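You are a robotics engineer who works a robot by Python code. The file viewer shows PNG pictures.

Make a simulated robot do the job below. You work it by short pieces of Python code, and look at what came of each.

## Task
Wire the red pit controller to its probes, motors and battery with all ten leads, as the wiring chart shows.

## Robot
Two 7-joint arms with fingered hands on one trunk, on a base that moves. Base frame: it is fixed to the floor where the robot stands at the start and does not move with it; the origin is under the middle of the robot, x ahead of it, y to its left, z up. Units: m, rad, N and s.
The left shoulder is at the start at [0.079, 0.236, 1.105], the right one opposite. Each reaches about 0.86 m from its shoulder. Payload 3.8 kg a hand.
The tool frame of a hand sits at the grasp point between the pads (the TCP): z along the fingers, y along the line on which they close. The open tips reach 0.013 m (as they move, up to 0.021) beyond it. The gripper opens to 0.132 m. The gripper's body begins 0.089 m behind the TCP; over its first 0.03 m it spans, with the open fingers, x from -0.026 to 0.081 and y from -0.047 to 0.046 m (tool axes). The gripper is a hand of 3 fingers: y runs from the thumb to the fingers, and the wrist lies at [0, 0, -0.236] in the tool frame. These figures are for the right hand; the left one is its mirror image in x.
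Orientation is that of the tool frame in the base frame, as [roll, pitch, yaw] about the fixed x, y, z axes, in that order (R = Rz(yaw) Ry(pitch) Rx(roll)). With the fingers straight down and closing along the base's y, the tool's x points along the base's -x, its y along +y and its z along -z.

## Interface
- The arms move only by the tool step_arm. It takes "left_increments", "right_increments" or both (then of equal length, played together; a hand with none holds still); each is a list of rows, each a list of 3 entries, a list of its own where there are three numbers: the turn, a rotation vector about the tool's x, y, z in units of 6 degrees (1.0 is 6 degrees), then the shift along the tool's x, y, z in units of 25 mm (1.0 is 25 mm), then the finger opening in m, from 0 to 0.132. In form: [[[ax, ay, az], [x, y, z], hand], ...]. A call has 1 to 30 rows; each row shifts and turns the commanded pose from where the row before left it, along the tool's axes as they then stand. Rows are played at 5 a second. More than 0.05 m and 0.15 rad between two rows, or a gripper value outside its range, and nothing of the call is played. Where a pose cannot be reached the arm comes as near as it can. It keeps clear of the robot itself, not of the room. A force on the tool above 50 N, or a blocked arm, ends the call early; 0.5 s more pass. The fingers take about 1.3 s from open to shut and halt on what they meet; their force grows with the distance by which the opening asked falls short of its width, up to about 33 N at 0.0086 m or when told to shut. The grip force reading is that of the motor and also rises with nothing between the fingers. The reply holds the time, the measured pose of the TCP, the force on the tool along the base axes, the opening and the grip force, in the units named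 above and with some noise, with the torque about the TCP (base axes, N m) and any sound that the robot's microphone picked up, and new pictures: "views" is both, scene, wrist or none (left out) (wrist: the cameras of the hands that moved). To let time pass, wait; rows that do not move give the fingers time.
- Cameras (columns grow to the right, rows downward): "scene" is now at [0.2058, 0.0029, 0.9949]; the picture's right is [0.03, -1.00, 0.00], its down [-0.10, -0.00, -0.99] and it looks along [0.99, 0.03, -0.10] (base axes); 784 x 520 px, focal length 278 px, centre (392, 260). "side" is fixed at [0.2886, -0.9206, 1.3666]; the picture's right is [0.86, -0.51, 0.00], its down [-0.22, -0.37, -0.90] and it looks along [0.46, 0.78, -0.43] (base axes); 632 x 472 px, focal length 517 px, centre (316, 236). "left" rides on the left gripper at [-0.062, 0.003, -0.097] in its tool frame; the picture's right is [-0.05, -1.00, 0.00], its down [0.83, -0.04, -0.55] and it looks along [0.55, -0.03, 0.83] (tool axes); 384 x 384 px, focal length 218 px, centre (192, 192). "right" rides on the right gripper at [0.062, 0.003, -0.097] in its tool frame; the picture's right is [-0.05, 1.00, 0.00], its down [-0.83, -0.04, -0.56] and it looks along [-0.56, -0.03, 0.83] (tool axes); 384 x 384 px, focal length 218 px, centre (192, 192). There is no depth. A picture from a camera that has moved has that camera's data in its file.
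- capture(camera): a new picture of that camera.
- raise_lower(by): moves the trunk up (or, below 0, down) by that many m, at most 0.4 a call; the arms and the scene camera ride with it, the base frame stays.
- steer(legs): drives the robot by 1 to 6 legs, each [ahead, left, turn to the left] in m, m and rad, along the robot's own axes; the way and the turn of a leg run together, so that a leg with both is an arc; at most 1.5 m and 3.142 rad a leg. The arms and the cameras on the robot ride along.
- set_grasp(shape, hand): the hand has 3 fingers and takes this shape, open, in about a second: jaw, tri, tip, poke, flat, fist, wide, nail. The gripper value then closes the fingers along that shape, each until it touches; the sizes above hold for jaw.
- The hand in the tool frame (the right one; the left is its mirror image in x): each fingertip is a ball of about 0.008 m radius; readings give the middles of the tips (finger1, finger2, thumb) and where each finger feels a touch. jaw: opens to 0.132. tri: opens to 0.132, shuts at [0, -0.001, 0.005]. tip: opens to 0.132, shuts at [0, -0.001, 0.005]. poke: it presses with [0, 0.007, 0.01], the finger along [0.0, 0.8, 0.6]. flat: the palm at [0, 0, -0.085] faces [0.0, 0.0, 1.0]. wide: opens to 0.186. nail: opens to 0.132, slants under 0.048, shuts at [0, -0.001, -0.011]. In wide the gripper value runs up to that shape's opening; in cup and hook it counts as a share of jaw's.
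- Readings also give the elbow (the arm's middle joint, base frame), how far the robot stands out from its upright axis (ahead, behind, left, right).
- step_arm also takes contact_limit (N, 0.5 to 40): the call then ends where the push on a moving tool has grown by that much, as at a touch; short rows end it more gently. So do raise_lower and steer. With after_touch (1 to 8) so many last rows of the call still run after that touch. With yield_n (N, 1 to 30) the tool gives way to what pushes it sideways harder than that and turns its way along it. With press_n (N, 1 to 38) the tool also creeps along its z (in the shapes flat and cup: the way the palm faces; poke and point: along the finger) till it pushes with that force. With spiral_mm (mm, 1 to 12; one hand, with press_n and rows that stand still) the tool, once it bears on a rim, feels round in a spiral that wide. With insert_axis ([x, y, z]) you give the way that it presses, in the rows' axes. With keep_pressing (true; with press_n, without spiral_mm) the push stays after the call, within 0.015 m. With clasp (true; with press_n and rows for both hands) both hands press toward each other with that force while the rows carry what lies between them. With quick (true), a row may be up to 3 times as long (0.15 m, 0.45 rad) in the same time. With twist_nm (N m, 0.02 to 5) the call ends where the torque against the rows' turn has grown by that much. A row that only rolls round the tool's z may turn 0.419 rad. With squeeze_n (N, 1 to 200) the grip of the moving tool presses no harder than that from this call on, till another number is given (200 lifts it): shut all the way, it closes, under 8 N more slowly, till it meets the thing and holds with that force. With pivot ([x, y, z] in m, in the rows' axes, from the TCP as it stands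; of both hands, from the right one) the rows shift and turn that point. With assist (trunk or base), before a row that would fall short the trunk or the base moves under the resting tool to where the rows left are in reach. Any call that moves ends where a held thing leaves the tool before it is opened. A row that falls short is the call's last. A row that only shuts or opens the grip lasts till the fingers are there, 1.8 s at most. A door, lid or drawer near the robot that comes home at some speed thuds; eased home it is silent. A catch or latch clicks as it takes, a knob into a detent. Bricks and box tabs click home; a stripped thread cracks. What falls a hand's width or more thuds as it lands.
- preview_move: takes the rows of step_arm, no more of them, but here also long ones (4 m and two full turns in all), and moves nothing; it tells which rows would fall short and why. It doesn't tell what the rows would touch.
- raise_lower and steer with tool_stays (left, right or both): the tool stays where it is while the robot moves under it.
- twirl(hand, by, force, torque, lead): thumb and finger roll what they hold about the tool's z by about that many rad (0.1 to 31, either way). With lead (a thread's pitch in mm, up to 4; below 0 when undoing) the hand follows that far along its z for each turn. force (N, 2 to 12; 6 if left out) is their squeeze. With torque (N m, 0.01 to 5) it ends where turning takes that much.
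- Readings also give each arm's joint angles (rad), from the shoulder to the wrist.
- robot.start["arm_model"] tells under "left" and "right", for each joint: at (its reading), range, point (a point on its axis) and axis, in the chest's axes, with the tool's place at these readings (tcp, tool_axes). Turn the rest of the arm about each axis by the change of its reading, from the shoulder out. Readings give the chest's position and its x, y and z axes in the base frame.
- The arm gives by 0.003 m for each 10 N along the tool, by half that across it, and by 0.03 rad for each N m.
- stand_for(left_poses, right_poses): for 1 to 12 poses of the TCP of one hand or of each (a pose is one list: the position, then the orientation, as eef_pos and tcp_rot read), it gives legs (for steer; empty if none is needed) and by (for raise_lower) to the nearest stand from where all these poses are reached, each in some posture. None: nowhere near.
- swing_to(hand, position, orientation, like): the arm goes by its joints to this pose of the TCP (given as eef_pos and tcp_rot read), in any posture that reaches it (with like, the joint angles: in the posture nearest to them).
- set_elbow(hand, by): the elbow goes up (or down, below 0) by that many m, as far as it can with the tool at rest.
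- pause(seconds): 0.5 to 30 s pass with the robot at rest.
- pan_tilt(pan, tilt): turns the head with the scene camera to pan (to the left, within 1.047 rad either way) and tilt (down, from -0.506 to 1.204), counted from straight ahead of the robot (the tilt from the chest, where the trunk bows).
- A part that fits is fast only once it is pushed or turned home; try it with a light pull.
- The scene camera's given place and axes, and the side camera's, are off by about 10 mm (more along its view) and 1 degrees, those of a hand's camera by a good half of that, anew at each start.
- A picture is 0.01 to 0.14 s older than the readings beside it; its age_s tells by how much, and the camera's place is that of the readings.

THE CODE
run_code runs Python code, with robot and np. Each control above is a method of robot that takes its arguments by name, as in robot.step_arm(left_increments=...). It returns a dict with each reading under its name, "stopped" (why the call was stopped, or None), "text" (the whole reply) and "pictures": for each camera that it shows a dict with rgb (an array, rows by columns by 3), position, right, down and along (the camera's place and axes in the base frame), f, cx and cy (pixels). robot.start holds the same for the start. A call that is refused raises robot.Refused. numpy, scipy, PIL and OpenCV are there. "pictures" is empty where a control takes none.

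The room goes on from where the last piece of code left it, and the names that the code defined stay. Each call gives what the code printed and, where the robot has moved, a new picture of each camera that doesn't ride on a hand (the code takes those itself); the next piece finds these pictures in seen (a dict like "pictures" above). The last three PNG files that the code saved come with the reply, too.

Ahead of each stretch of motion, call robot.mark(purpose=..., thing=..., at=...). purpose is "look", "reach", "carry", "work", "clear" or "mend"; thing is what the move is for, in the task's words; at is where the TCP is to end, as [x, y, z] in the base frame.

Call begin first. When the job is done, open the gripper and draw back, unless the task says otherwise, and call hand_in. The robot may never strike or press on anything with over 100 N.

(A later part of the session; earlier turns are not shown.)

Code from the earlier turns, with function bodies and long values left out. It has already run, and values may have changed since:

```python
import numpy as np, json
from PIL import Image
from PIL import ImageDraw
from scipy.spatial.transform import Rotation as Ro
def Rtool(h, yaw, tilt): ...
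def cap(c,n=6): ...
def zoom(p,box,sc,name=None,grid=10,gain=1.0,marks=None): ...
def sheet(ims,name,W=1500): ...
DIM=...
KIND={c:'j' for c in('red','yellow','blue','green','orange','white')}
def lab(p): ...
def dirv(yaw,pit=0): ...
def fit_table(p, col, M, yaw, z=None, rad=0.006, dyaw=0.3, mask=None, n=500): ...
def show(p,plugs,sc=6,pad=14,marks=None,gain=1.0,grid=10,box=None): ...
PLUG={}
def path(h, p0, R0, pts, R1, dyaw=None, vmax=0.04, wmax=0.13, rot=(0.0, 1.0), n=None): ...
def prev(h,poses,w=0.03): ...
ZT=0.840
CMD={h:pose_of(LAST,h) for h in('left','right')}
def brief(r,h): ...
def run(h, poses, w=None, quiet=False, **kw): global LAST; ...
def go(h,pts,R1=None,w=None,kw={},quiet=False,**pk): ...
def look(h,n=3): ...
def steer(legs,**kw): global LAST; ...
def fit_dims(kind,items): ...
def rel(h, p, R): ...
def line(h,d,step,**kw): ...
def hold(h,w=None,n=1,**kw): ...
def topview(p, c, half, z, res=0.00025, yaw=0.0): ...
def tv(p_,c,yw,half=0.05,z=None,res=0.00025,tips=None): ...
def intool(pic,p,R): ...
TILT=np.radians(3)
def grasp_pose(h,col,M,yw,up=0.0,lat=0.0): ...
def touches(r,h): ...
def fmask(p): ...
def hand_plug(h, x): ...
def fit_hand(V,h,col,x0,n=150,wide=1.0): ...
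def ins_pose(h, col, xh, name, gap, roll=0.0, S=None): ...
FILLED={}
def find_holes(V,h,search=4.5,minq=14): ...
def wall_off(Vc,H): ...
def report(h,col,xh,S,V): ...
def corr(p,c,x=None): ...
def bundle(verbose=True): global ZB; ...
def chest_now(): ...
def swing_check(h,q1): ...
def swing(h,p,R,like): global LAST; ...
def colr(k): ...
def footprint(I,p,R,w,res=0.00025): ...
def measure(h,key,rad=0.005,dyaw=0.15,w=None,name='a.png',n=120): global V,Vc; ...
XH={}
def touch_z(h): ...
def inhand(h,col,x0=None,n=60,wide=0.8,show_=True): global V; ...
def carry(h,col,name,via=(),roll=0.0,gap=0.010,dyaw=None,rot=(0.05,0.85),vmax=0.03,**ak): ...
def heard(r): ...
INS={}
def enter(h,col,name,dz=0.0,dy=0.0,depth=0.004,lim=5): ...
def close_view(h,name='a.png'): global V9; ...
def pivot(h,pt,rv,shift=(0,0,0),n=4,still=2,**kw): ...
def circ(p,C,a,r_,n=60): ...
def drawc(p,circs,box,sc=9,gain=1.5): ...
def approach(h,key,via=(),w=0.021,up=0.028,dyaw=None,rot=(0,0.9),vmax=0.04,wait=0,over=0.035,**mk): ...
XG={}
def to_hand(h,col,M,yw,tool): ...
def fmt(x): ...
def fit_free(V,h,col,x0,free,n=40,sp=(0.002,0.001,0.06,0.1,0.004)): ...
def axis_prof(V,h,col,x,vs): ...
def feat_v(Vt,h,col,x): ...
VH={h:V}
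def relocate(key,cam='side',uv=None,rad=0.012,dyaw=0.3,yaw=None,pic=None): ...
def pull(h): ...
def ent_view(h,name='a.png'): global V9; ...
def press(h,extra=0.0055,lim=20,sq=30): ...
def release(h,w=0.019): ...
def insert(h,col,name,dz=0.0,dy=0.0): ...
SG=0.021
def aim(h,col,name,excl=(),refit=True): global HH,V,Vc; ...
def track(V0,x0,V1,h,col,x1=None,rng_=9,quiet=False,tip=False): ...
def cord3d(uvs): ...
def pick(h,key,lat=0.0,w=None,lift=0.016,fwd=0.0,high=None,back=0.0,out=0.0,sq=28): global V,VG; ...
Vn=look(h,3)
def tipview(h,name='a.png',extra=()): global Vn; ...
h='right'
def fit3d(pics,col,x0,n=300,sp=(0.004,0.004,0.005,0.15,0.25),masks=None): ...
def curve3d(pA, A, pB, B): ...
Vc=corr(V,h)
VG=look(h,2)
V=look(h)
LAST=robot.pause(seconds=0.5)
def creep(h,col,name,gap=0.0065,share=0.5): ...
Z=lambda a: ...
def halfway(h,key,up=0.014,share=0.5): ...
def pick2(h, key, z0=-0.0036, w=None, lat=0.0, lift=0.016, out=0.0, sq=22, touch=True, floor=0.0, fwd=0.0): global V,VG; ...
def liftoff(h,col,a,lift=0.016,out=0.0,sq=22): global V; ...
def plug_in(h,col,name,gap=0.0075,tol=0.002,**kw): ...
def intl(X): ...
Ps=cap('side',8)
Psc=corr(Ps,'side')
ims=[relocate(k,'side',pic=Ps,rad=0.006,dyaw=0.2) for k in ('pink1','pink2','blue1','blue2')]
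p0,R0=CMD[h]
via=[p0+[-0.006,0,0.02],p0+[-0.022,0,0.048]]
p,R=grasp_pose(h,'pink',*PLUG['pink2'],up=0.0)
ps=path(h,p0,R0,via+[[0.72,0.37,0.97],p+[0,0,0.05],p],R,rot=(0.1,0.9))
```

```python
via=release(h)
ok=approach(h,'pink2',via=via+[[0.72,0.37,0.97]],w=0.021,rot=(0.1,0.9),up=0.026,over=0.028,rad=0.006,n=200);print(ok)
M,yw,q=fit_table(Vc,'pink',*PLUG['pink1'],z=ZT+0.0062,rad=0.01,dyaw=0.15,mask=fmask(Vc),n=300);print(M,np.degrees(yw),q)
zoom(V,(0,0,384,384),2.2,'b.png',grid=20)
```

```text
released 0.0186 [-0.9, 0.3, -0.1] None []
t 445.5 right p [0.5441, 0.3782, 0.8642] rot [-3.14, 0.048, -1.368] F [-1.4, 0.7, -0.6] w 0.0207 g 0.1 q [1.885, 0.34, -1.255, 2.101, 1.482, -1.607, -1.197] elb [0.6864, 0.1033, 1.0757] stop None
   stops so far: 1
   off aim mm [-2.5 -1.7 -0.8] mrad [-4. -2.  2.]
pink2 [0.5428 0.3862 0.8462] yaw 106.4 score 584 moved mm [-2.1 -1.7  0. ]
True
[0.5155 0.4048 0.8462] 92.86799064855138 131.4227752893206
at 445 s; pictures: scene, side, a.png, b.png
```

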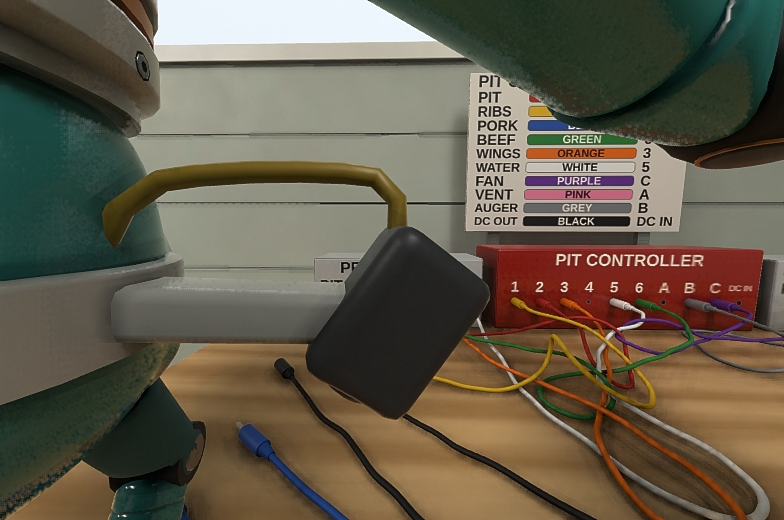

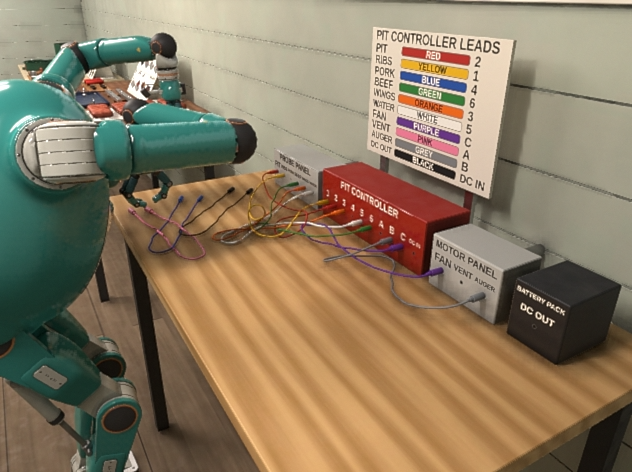

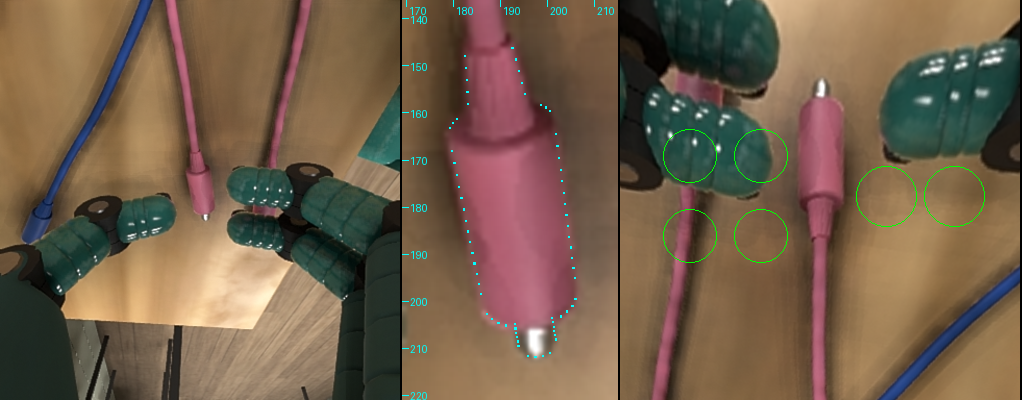

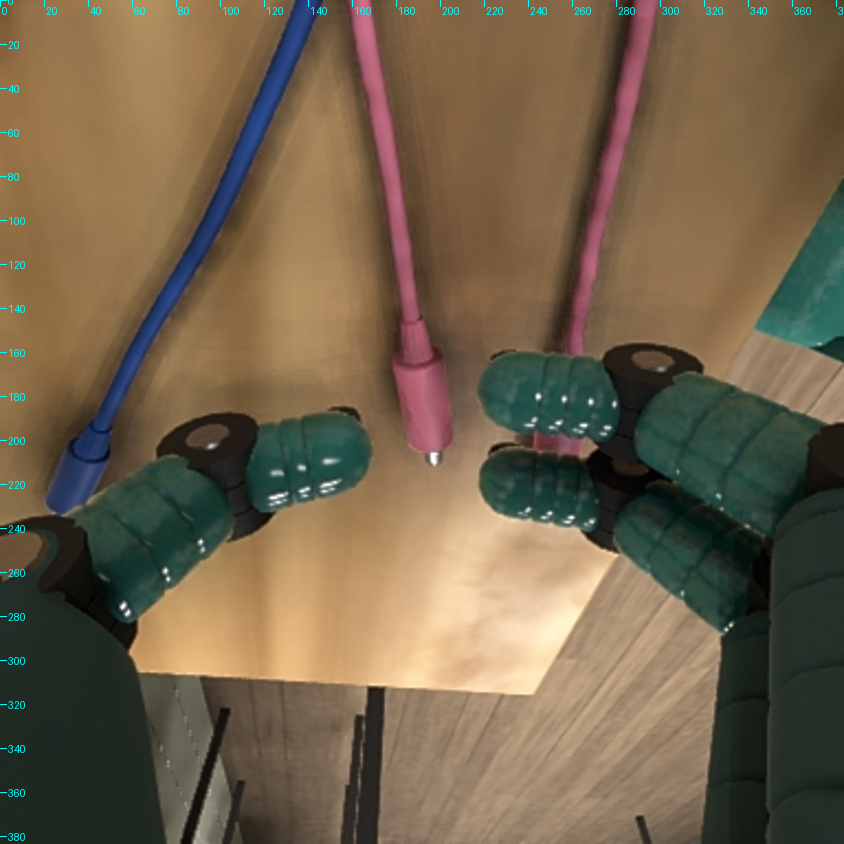

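```python
GROLL=0.0
def grasp_pose(h,col,M,yw,up=0.0,lat=0.0):
    a=dirv(yw);R=Ro.from_rotvec(a*GROLL).as_matrix()@Rtool(h,yw,TILT);l=np.cross([0,0,1],a)*np.sign(np.cross([0,0,1],a)@R[:,1])
    p=M+a*(DIM[KIND[col]]['L']/2-SG)+l*lat+np.cross([0,0,1],a)*0.005*np.sin(GROLL);p[2]=ZT-0.001+up+0.016*abs(np.sin(GROLL));return p,R
GROLL=np.radians(8)
ok=pick(h,'pink2',high=0.0041,sq=22,fwd=-0.001);print(ok)
GROLL=0.0
```

```text
down [0.5474, 0.3772, 0.842] [-0.8, -0.5, -0.3] still off [-1.4  0.1  0. ] score 567
touch [0.5447, 0.3787, 0.8384] [0.8, 0.0, 2.6] 1.16
shut [0.545, 0.3781, 0.842] [0.12, -0.22, 0.48] 0.0044 5.1 [[0.0093, 0.0027, -0.005], [-0.0079, 0.0056, -0.004], [-0.0039, -0.0067, -0.0038]]
on table: s 21.5 y -1.3 yaw -1.5 pitch -3.2 z0 -4.4 342
lifted 0.0018 21.7 [[0.0068, 0.0019, -0.0045], [-0.0086, 0.0041, -0.0033], [-0.0043, -0.0075, -0.0027]] None
edges moved px [-0.6 -0.9] match [0.75 0.98] -> s 21.5 y -1.9 yaw -0.4 pitch -2.9 z0 -3.6
True
at 452 s; pictures: scene, side, b.png
```

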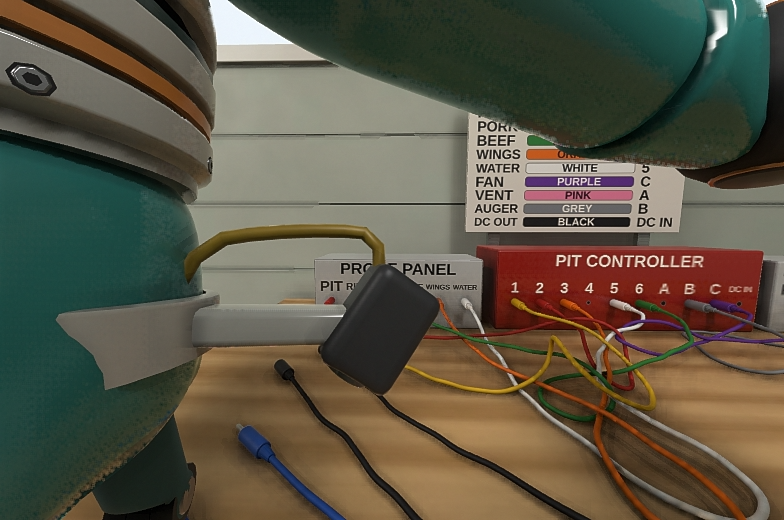

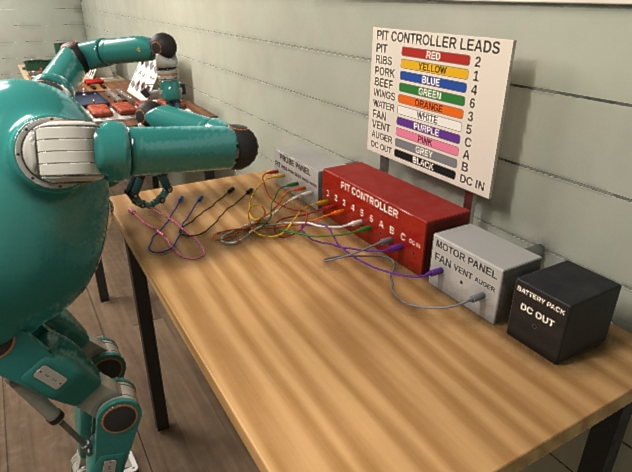

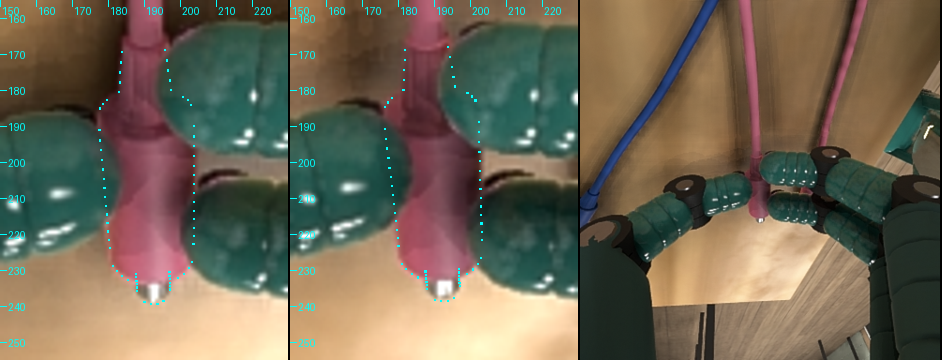

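```python
p0,R0=CMD[h];R1=Rtool(h,np.radians(-12),TILT)
ps=path(h,p0,R0,[p0+[0.01,-0.02,0.08],[0.62,0.22,1.02],[0.66,0.04,1.02],[0.76,-0.05,0.97]],R1,vmax=0.026,rot=(0.05,0.7))
t=prev(h,ps[:31],0.0);print(len(ps),t[:200])
if t.startswith('every'):
    robot.mark(purpose="carry",thing="pink lead's plug, to socket A",at=[0.892,-0.096,0.88])
    run(h,ps,0.0)
Ps=cap('side',4);Vx=look(h);x,Vt=track(VH[h],XH[h],Vx,h,'pink',rng_=6);sheet([zoom(Ps,(110,160,360,310),4,grid=20,gain=1.1),zoom(Vx,(0,0,384,384),490/384,grid=0)],'a.png')
```

```text
28 every row is in reach
right fingertips at the last pose, as now bent (base frame): [[0.751, -0.039, 0.98], [0.775, -0.042, 0.98], [0.758, -0.062, 0.98]]
t 457.5 right p [0.762, -0.0474, 0.9698] rot [-3.136, 0.048, 2.936] F [0.6, -0.7, 0.5] w 0.0016 g 22.3 q [1.681, 1.574, -1.016, 1.887, 1.747, -1.655, -0.621] elb [0.5118, -0.2243, 1.1677] stop None
   right_touch: [[0.0071, 0.0022, -0.0035], [-0.0085, 0.0041, -0.0041], [-0.0028, -0.008, -0.0029]]
   stops so far: 1
   off aim mm [ 2.   2.6 -0.2] mrad [-5.  5.  4.]
edges moved px [-0.6  2. ] match [0.43 0.88] -> s 21.5 y -2.0 yaw -1.1 pitch -3.4 z0 -5.1
at 457 s; pictures: scene, side, a.png
```

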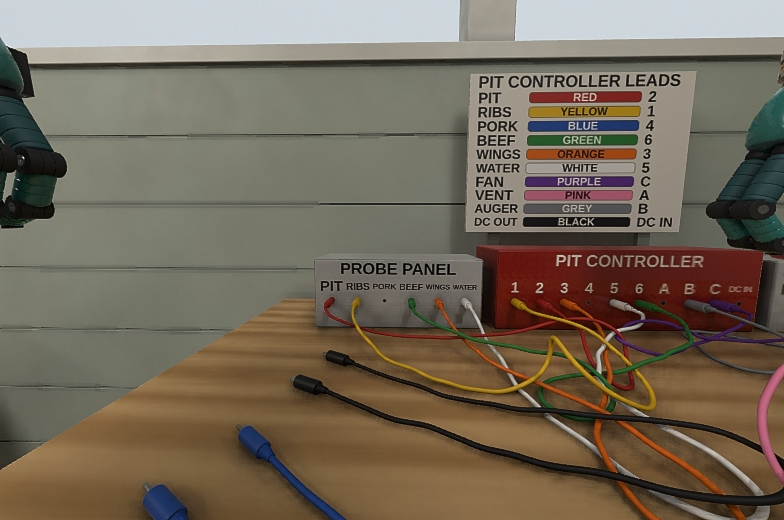

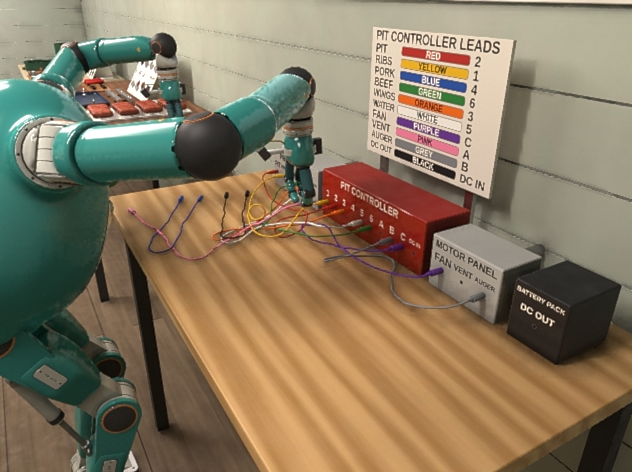

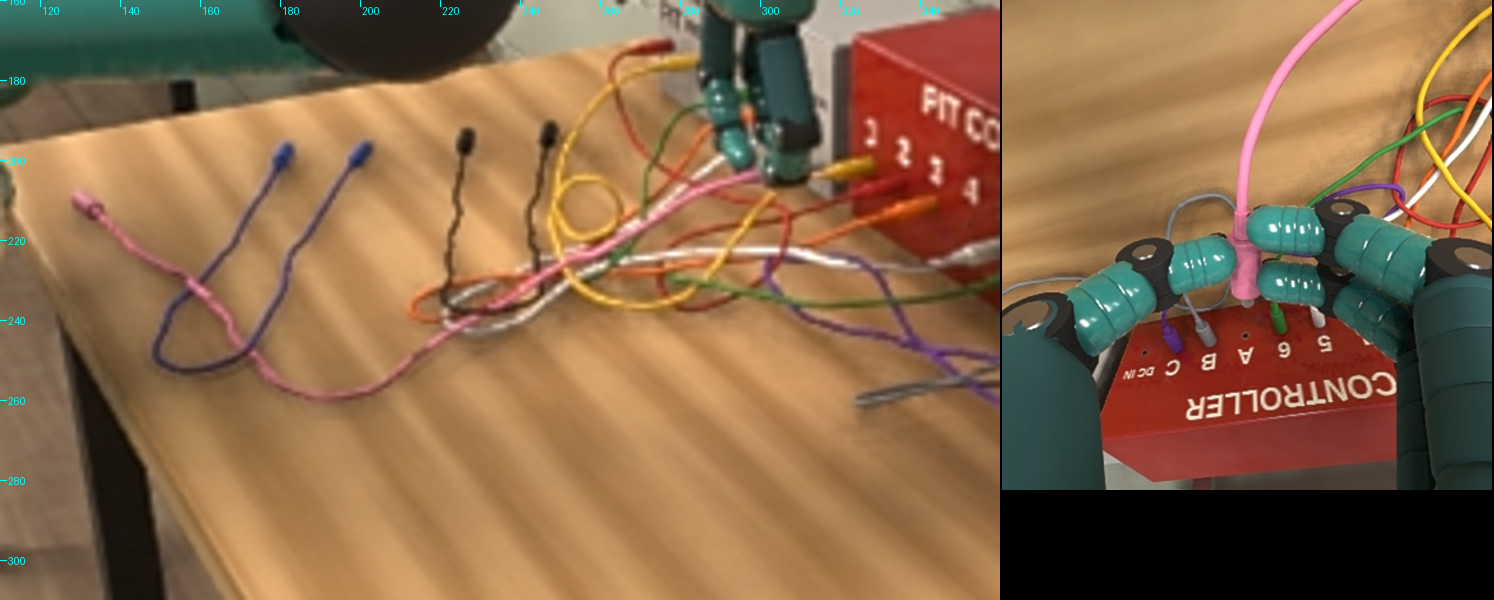

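```python
carry(h,'pink','A',roll=0.0,vmax=0.018,gap=0.018,rot=(0.0,0.8),refit=False)
Vt=intool(Vc,*V['tool'])
sheet([show(intool(corr(VH[h],h),*VH[h]['tool']),[('pink',*hand_plug(h,XH[h]))],5,box=(155,155,230,265),gain=1.2),show(Vt,[('pink',*hand_plug(h,XH[h]))],5,box=(155,155,230,265),gain=1.2),zoom(V,(60,110,330,330),2.5,grid=0)],'b.png')
```

```text
t 460.4 right p [0.8854, -0.0932, 0.88] rot [-3.139, 0.043, -3.133] F [1.0, 0.1, -0.8] w 0.0016 g 21.9 q [1.623, 1.264, -1.114, 1.276, 1.574, -1.536, -1.194] elb [0.5866, -0.1768, 1.1147] stop None
   right_touch: [[0.0068, 0.0018, -0.0029], [-0.0094, 0.0037, -0.0045], [-0.0025, -0.0078, -0.003]]
   stops so far: 1
   off aim mm [ 0.3  0.5 -1.4] mrad [-2.  8.  2.]
touch [[0.0068, 0.0018, -0.0029], [-0.0094, 0.0037, -0.0045], [-0.0025, -0.0078, -0.003]]
holes ['A'] offset mm [-0.  -0.5  0. ] res px [ 0. -0.]
socket minus pin tip mm [17.6 -1.1  1.7] plug yaw, pitch deg [ 0.1 -0.5]
at 460 s; pictures: scene, side, a.png, b.png
```

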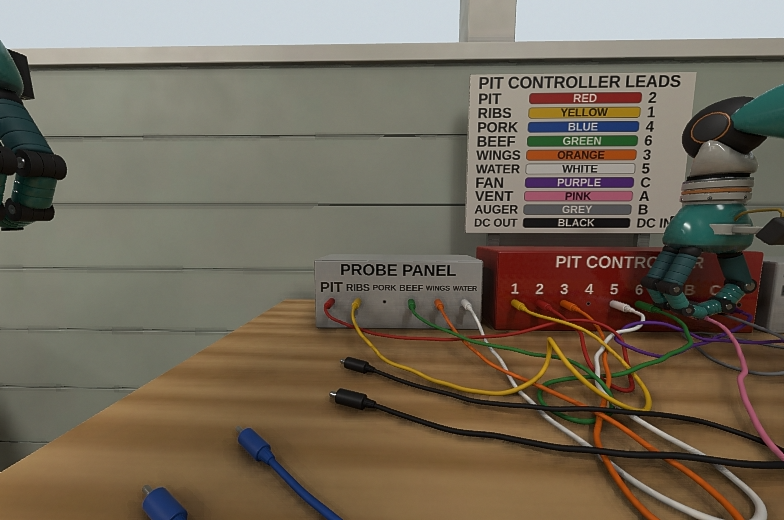

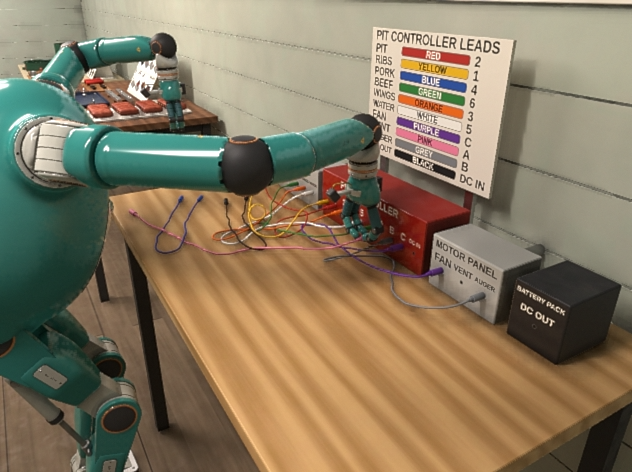

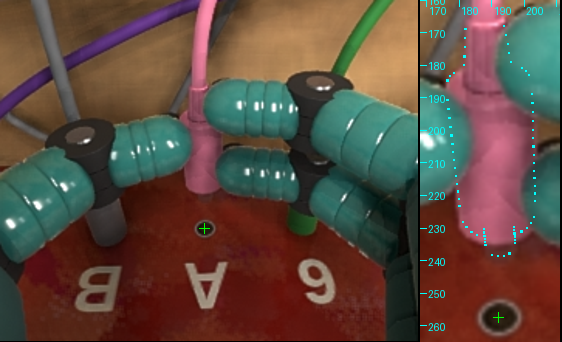

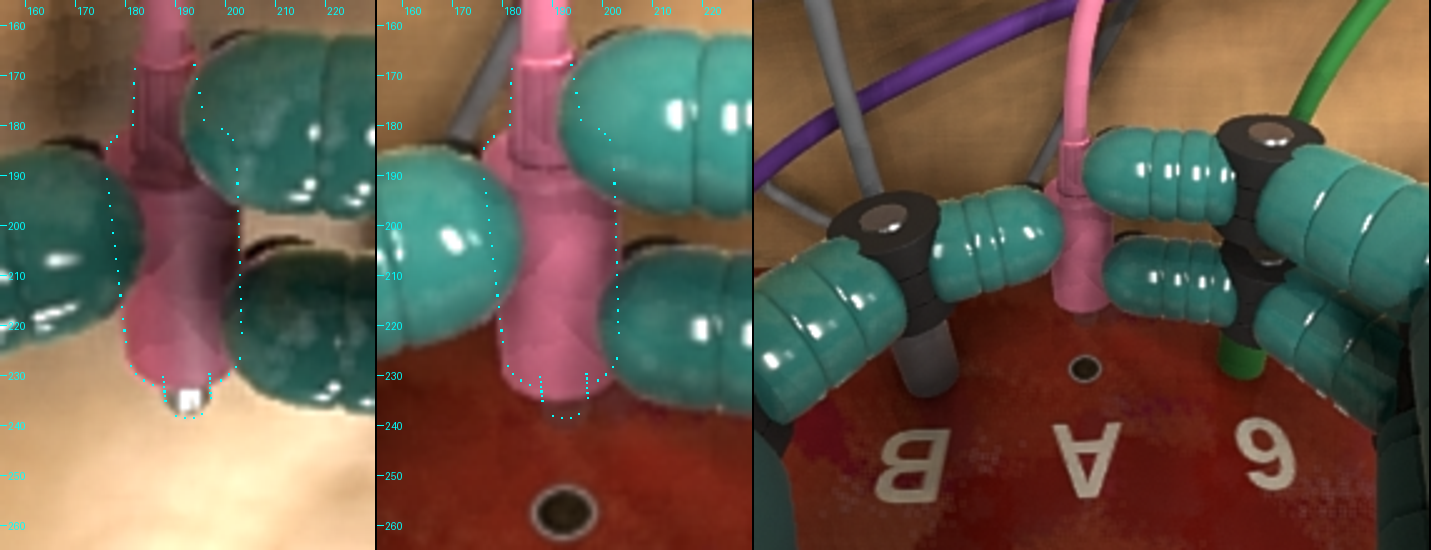

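```python
def profplot(Vs,h,col,xs,name='b.png',lo=158,hi=246):
    vs=np.arange(lo,hi,0.2);im=Image.new('RGB',(1400,150*len(Vs)),'white');d=ImageDraw.Draw(im);X=lambda v:(v-lo)/(hi-lo)*1400
    for k,(Vk,x) in enumerate(zip(Vs,xs)):
        g=axis_prof(Vk,h,col,x,vs);g=(g-g.min())/(g.max()-g.min()+1e-9);d.line([(X(v),150*k+140-125*q) for v,q in zip(vs,g)],fill='black')
        for v in feat_v(intool(corr(Vk,h),*Vk['tool']),h,col,x): d.line([X(v),150*k,X(v),150*k+150],fill='red')
        for v in range(lo+2,hi,5): d.text((X(v),150*k),str(v),fill='blue')
    im.save(name)
V=look(h,8)
print(feat_v(Vt,h,'pink',XH[h]))
profplot([VG,VH[h],V],h,'pink',[XG[h],XH[h],XH[h]])
```

```text
[172.0952 193.6385 233.2098 235.2074]
at 460 s; pictures: b.png
```

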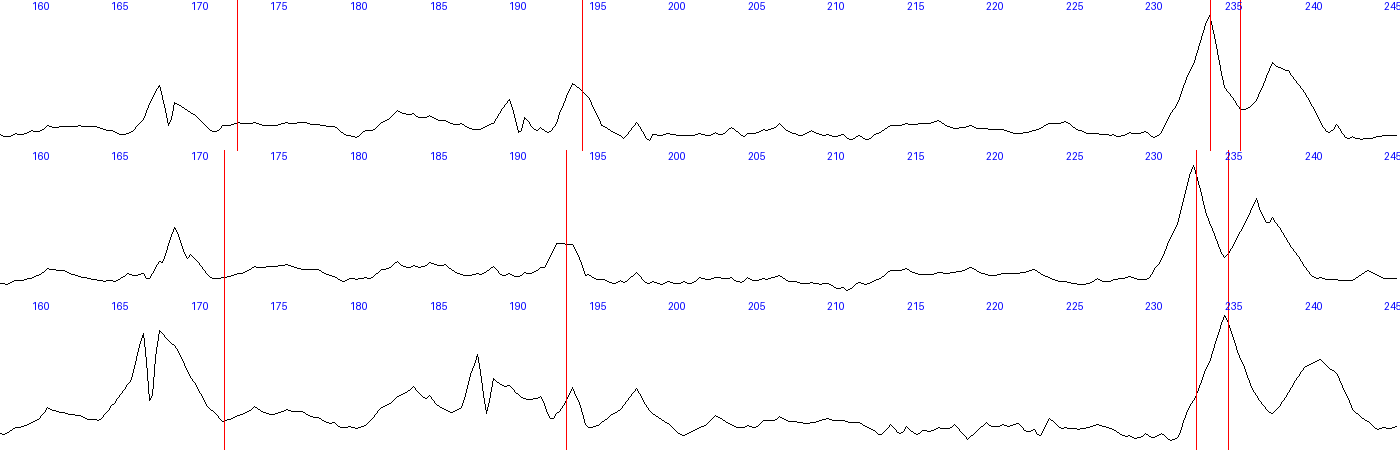

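```python
x=XH[h].copy();x[3]=np.radians(-0.2);x[4]=-0.0040;x,Vt,q=fit_free(V,h,'pink',x,(1,2),20,(0,0.001,0.04,0,0));print(fmt(x),feat_v(Vt,h,'pink',x));XH[h]=x;VH[h]=V
creep(h,'pink','A',gap=0.0075,share=0.3);print(LAST[h+'_wrist_force'])
```

```text
s 21.5 y -2.1 yaw -0.9 pitch -0.2 z0 -4.0 [171.5785 193.3507 234.8319 237.6238]
crept; off aim [-1.   0.9 -0.9]
touch [[0.0072, 0.002, -0.0031], [-0.0092, 0.0045, -0.004], [-0.0036, -0.0083, -0.0026]]
holes ['A'] offset mm [0.1 0.2 0.1] res px [-0. -0.]
socket minus pin tip mm [ 8.8  0.1 -0.1] plug yaw, pitch deg [0.1 0.1]
edges moved px [0.  0.1] match [0.98 0.99] -> s 21.5 y -2.1 yaw -0.8 pitch -0.1 z0 -4.0
socket minus pin tip mm [ 8.8  0.1 -0.1] plug yaw, pitch deg [0.2 0.2]
[-1.7, -0.9, 3.2]
at 461 s; pictures: scene, side, a.png
```

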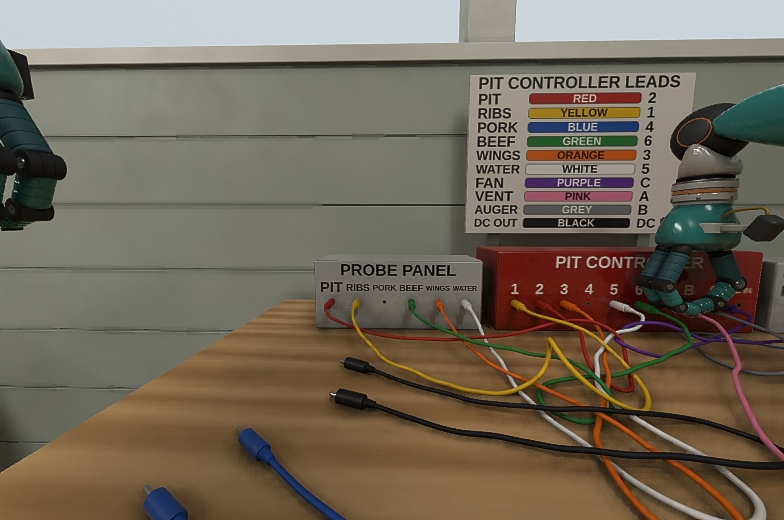

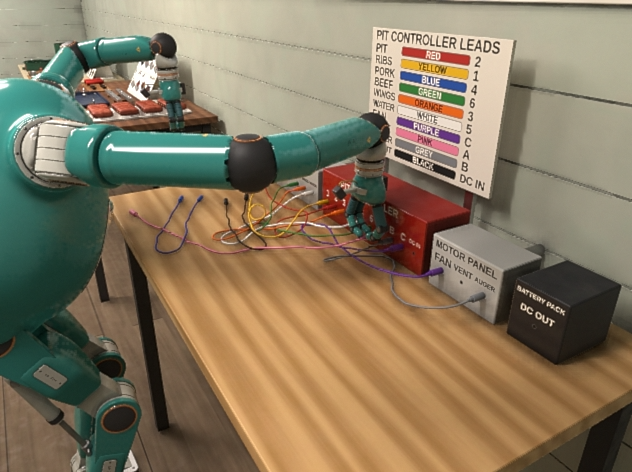

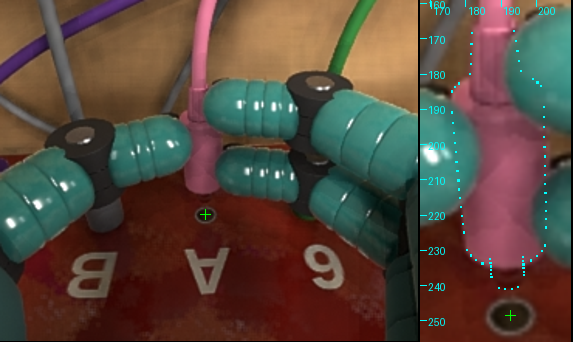

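```python
F,a=hand_plug(h,XH[h]);pm,Rm=V['tool'];arm=Rm@(F+a*DIM['b']['lp'])
INS[h]=dict(home=pm[0]+0.0088+DIM['b']['lp'],wall=pm[0]+0.0088,name='A',col='pink')
robot.mark(purpose="work",thing="pink lead's plug, into socket A",at=[float(INS[h]['home']),float(pm[1]),float(pm[2])])
pivot(h,arm,[np.radians(1.3),0,0],shift=(0.0058,0,0.0003),n=4,still=2,contact_limit=4)
tipview(h)
```

```text
t 462.5 right p [0.9021, -0.0937, 0.8816] rot [3.127, 0.004, -3.123] F [-1.76, -0.35, 0.83] w 0.0015 g 21.8 q [1.662, 1.18, -1.117, 1.101, 1.58, -1.587, -1.292] elb [0.6083, -0.1567, 1.1127] stop None
   right_touch: [[0.0076, 0.0025, -0.0037], [-0.0088, 0.0038, -0.0046], [-0.0036, -0.0077, -0.0035]]
   stops so far: 1
   off aim mm [ 1.2  0.7 -0.7] mrad [-8.  8.  5.]
tip [ 0.9319 -0.0957  0.8856] px [191.9 237.7] target px [192.4 238. ]
at 463 s; pictures: scene, side, a.png
```

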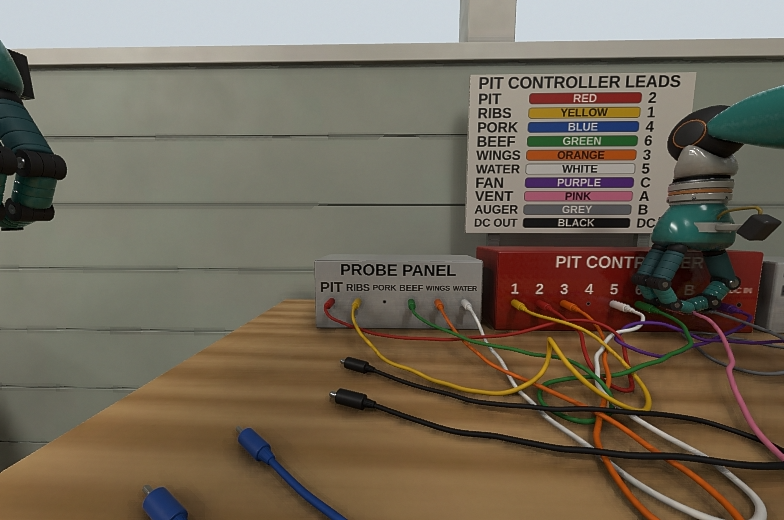

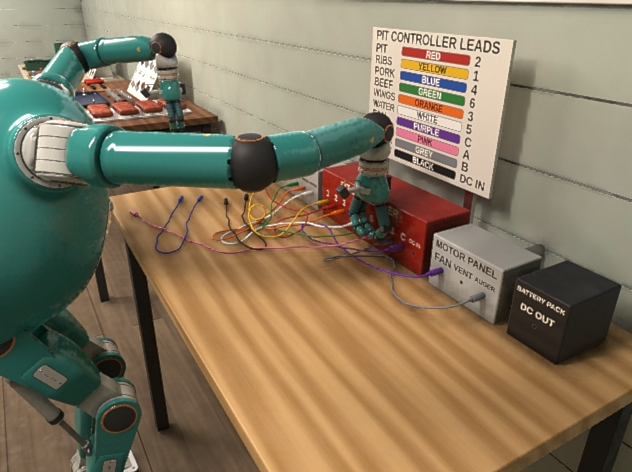

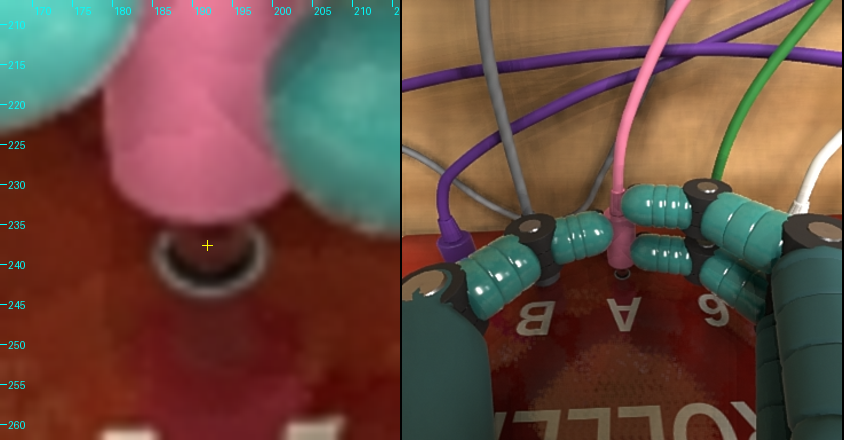

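```python
V=Vn;p0,R0=CMD[h]
run(h,[(p0,R0)]+[(p0+[x,0,0],R0) for x in (0.0012,0.0024,0.0036,0.0036)],0.0,contact_limit=6,quiet=True)
dep=LAST[h+'_eef_pos'][0]-INS[h]['wall'];print(dep,LAST[h+'_wrist_force'],LAST['stopped'])
x=ent_view(h)
if dep>0.0015 and abs(x[3]-XH[h][3])<0.03:
    ok=press(h);ent_view(h)
    if ok: print(pull(h))
```

```text
0.0014999999999999458 [-5.5, 1.2, 1.8] None
edges moved px [ 0.  -0.1] match [0.99 0.96] -> s 21.5 y -2.0 yaw -0.4 pitch -0.2 z0 -4.0
at 464 s; pictures: scene, side, a.png
```

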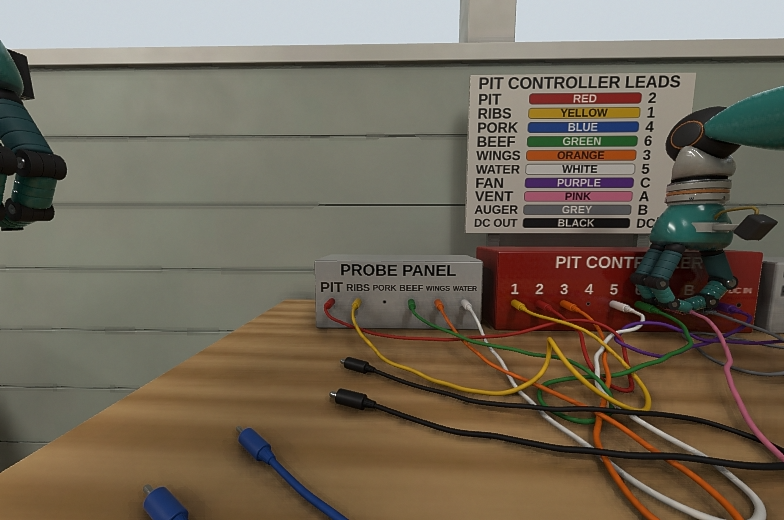

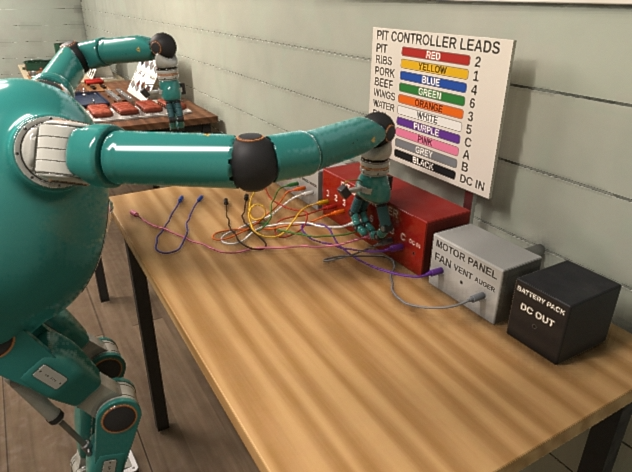

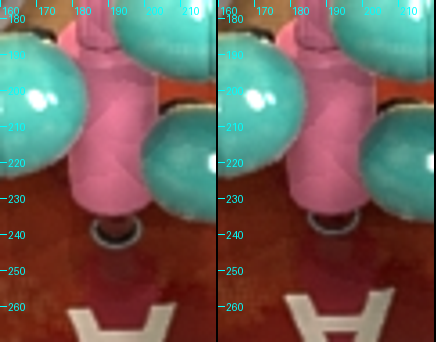

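```python
def press(h,extra=0.0055,lim=20,sq=30,k=1.0):
    p0,R0=CMD[h];F=np.array(LAST[h+'_wrist_force']);lat=k*np.clip(np.where(np.abs(F)>1.1,F/3000,0),-0.001,0.001);lat[0]=0
    go_=INS[h]['home']-LAST[h+'_eef_pos'][0]+extra+F[0]/2500*(F[0]>0);n=max(2,int(np.ceil(go_/0.0016)))
    run(h,[(p0,R0)]+[(p0+lat+[go_*i/n,0,0],R0) for i in list(range(1,n+1))+[n,n]],0.0,contact_limit=lim,squeeze_n=sq,quiet=True)
    print('press: to home %.1f'%((INS[h]['home']-LAST[h+'_eef_pos'][0])*1000),'F',LAST.get(h+'_mean force',LAST[h+'_wrist_force']),'stopped' if LAST['stopped'] else '',heard(LAST),LAST.get(h+'_touch'))
    return any('snap' in l or 'click' in l for l in heard(LAST))
ok=press(h,extra=0.0035,lim=18,k=0.3);ent_view(h)
if ok: print(pull(h))
```

```text
press: to home 0.2 F [-13.4, 1.11, 0.91]  ['heard: snap'] [[0.0061, 0.002, -0.0027], [-0.0094, 0.0056, -0.0028], [-0.0031, -0.0067, -0.0032]]
edges moved px [-0.5 -0.8] match [0.81 0.93] -> s 21.5 y -1.7 yaw -0.8 pitch -0.4 z0 -3.5
pull [4.9, -0.45, -0.65] [] [0.9109, -0.094, 0.8831]
4.9
at 467 s; pictures: scene, side, a.png
```

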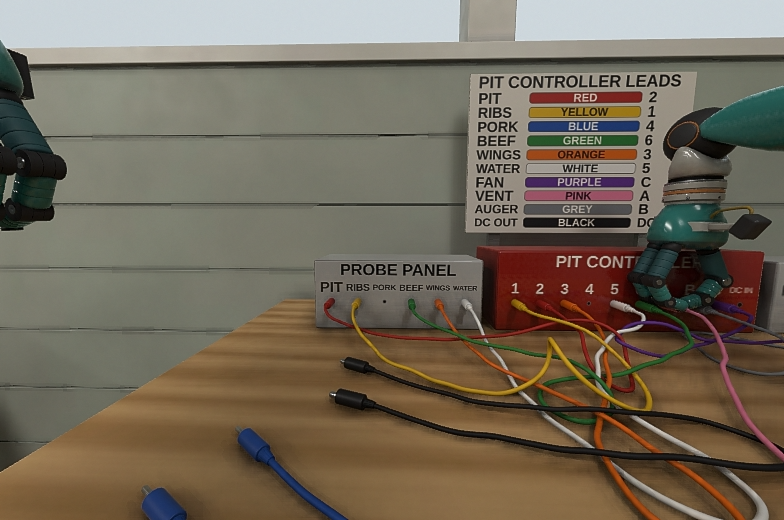

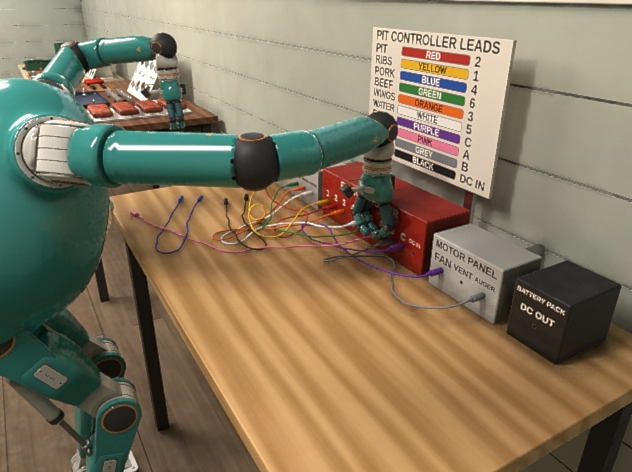

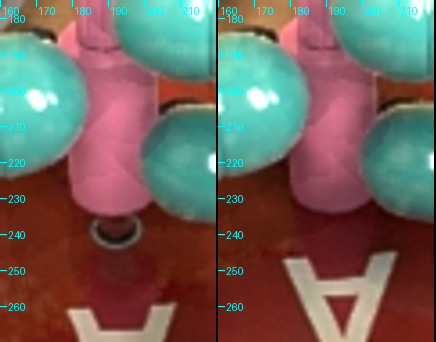

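```python
Pc=cap('scene',6);Ps=cap('side',6);Pcc=corr(Pc,'scene');Psc=corr(Ps,'side')
ims=[relocate('black2','scene',uv=(354,364.5),yaw=70,pic=Pc,dyaw=0.3),relocate('black1','scene',uv=(350,399),yaw=72,pic=Pc,dyaw=0.3)]
sheet(ims+[topview(Pcc,np.array([0.76,0.27,0]),0.16,ZT+0.003,0.0005),zoom(Ps,(190,180,310,280),5,grid=10)],'b.png')
p0,R0=CMD[h]
p,R=ins_pose(h,'black',XH[h],'DCIN',-0.014,np.radians(7));print(prev(h,path(h,p0,R0,[p0+[-0.05,0,0.05],p+[-0.05,0,0.03],p],R),0.0)[:200])
```

```text
black2 [0.8039 0.3493 0.8462] 63 749 moved [-23. -33.  -0.]
black1 [0.7419 0.3445 0.8462] 70 760 moved [-46. -79.  -0.]
right hand would fall short: row 8 (row 8: the arm is stretched; short by 0.005 m and 0.0 rad; the last pose is in reach with the trunk moved by -0.05 m; with assist the robot looks for a place from w
at 467 s; pictures: scene, side, b.png
```

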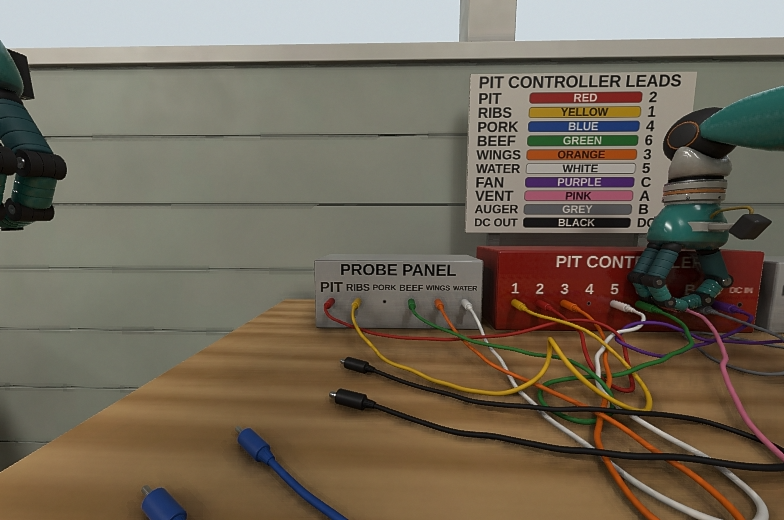

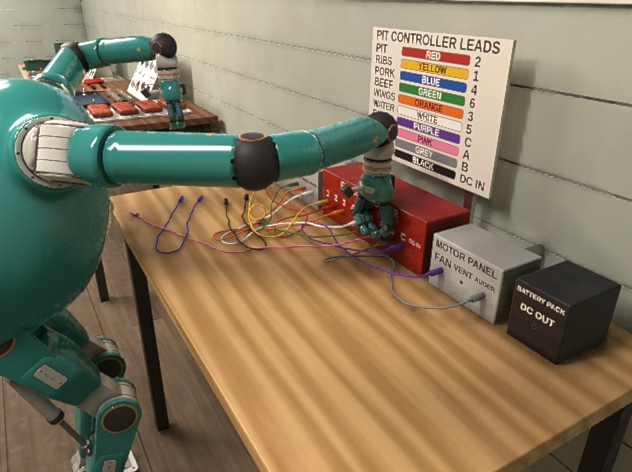

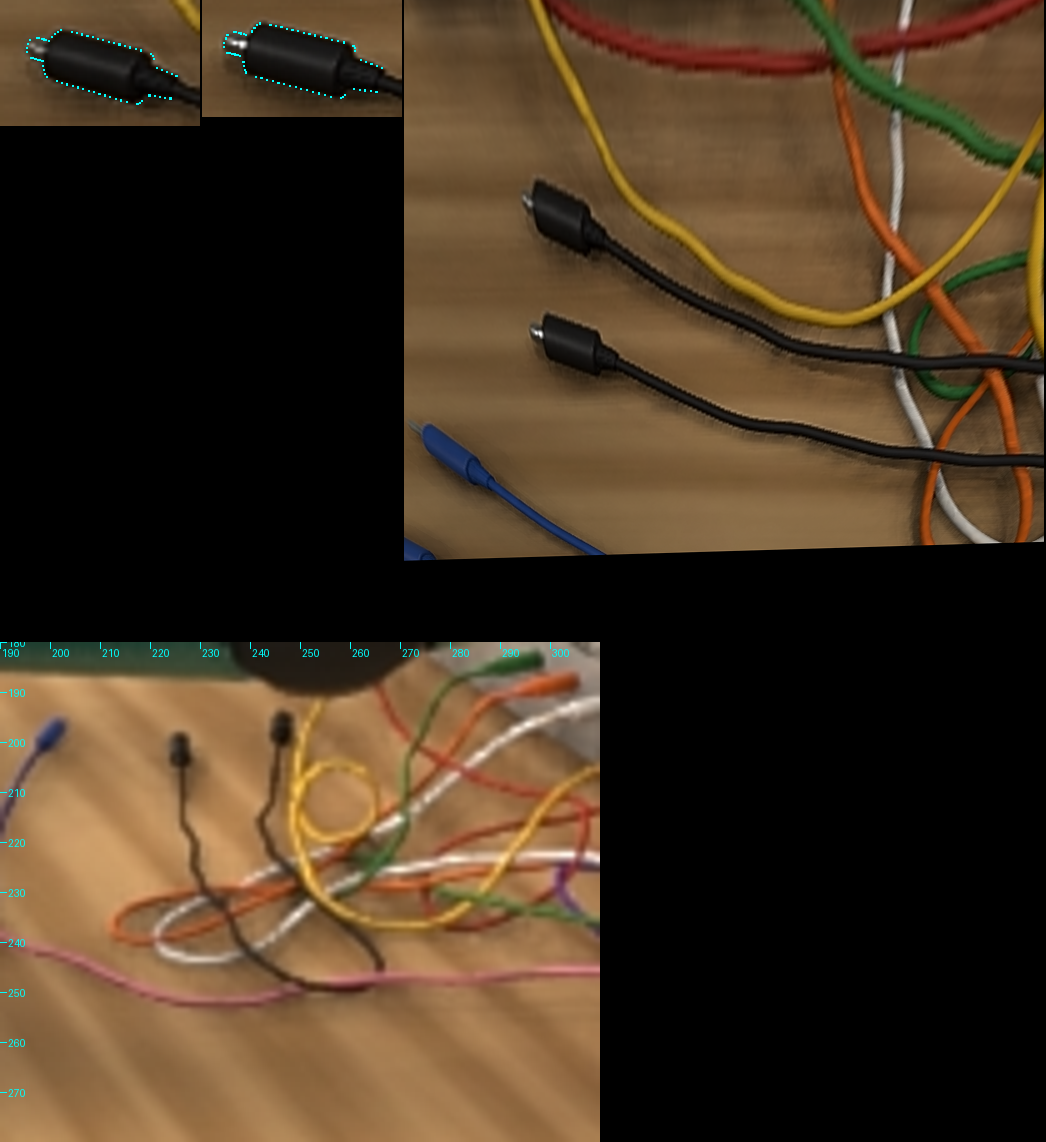

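```python
def release(h,w=0.019,rise=0.0):
    F=np.array(LAST[h+'_mean force']);p0,R0=CMD[h];p1=p0+np.clip(F/2700,-0.002,0.002);upv=-R0[:,2].copy();upv[0]=0
    robot.mark(purpose="clear",thing=f"{INS[h]['col']} lead's plug in socket {INS[h]['name']}",at=[float(v) for v in p1+[-0.02,0,0]+upv*0.045])
    run(h,[(p0,R0),(p1,R0),(p1+upv*rise,R0)],[0.0,w],quiet=True);FILLED[INS[h]['name']]=INS[h]['col'];print('released',LAST[h+'_width'],LAST[h+'_wrist_force'],LAST.get(h+'_touch'),heard(LAST))
    return [p1+[-0.004,0,0]+upv*0.02,p1+[-0.022,0,0]+upv*0.048]
via=release(h,0.012,rise=0.0007)
if not LAST.get(h+'_touch') and abs(LAST[h+'_wrist_force'][2])<4:
    ok=approach(h,'black1',via=via+[[0.79,0.05,0.99],[0.735,0.27,0.97]],w=0.021,wait=2,rot=(0.12,0.9),up=0.026,over=0.028,rad=0.006,n=200);print(ok)
```

```text
released 0.0132 [-0.2, 0.4, 2.8] [None, None, [-0.001, -0.0388, -0.0084]] []
at 468 s; pictures: scene, side
```

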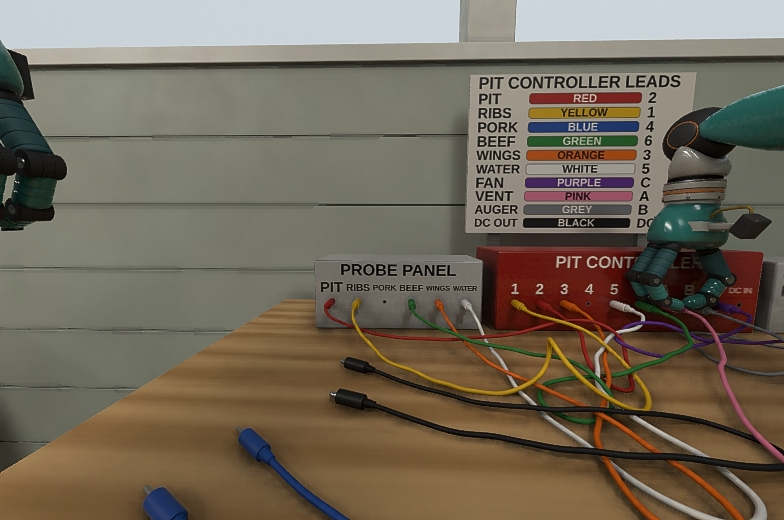

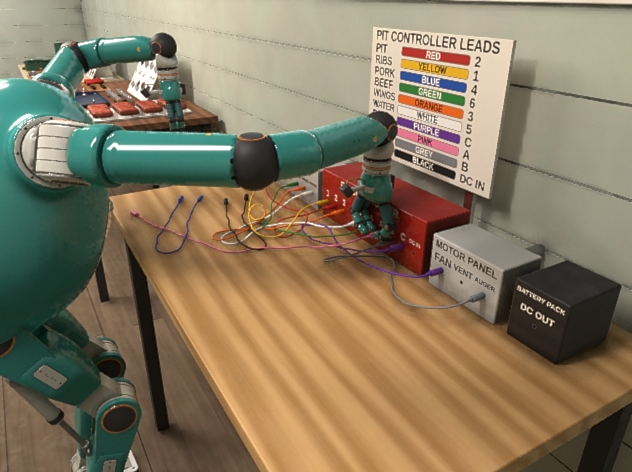

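```python
p0,R0=CMD[h]
ok=approach(h,'black1',via=[p0+[0,0,0.025],p0+[-0.02,0,0.055],[0.79,0.05,0.99],[0.735,0.27,0.97]],w=0.021,wait=2,rot=(0.12,0.9),up=0.026,over=0.028,rad=0.006,n=200);print(ok)
```

```text
t 472.0 right p [0.7403, 0.3369, 0.8634] rot [3.133, 0.05, -1.916] F [-0.2, 0.0, -0.5] w 0.0207 g 0.0 q [1.843, 0.56, -1.232, 1.672, 1.497, -1.562, -1.3] elb [0.6855, 0.0296, 1.0897] stop None
   stops so far: 1
   off aim mm [ 1.2  0.1 -1.6] mrad [1. 9. 1.]
black1 [0.7427 0.3463 0.8462] yaw 70.4 score 491 moved mm [0.8 1.8 0. ]
True
at 472 s; pictures: scene, side, a.png
```

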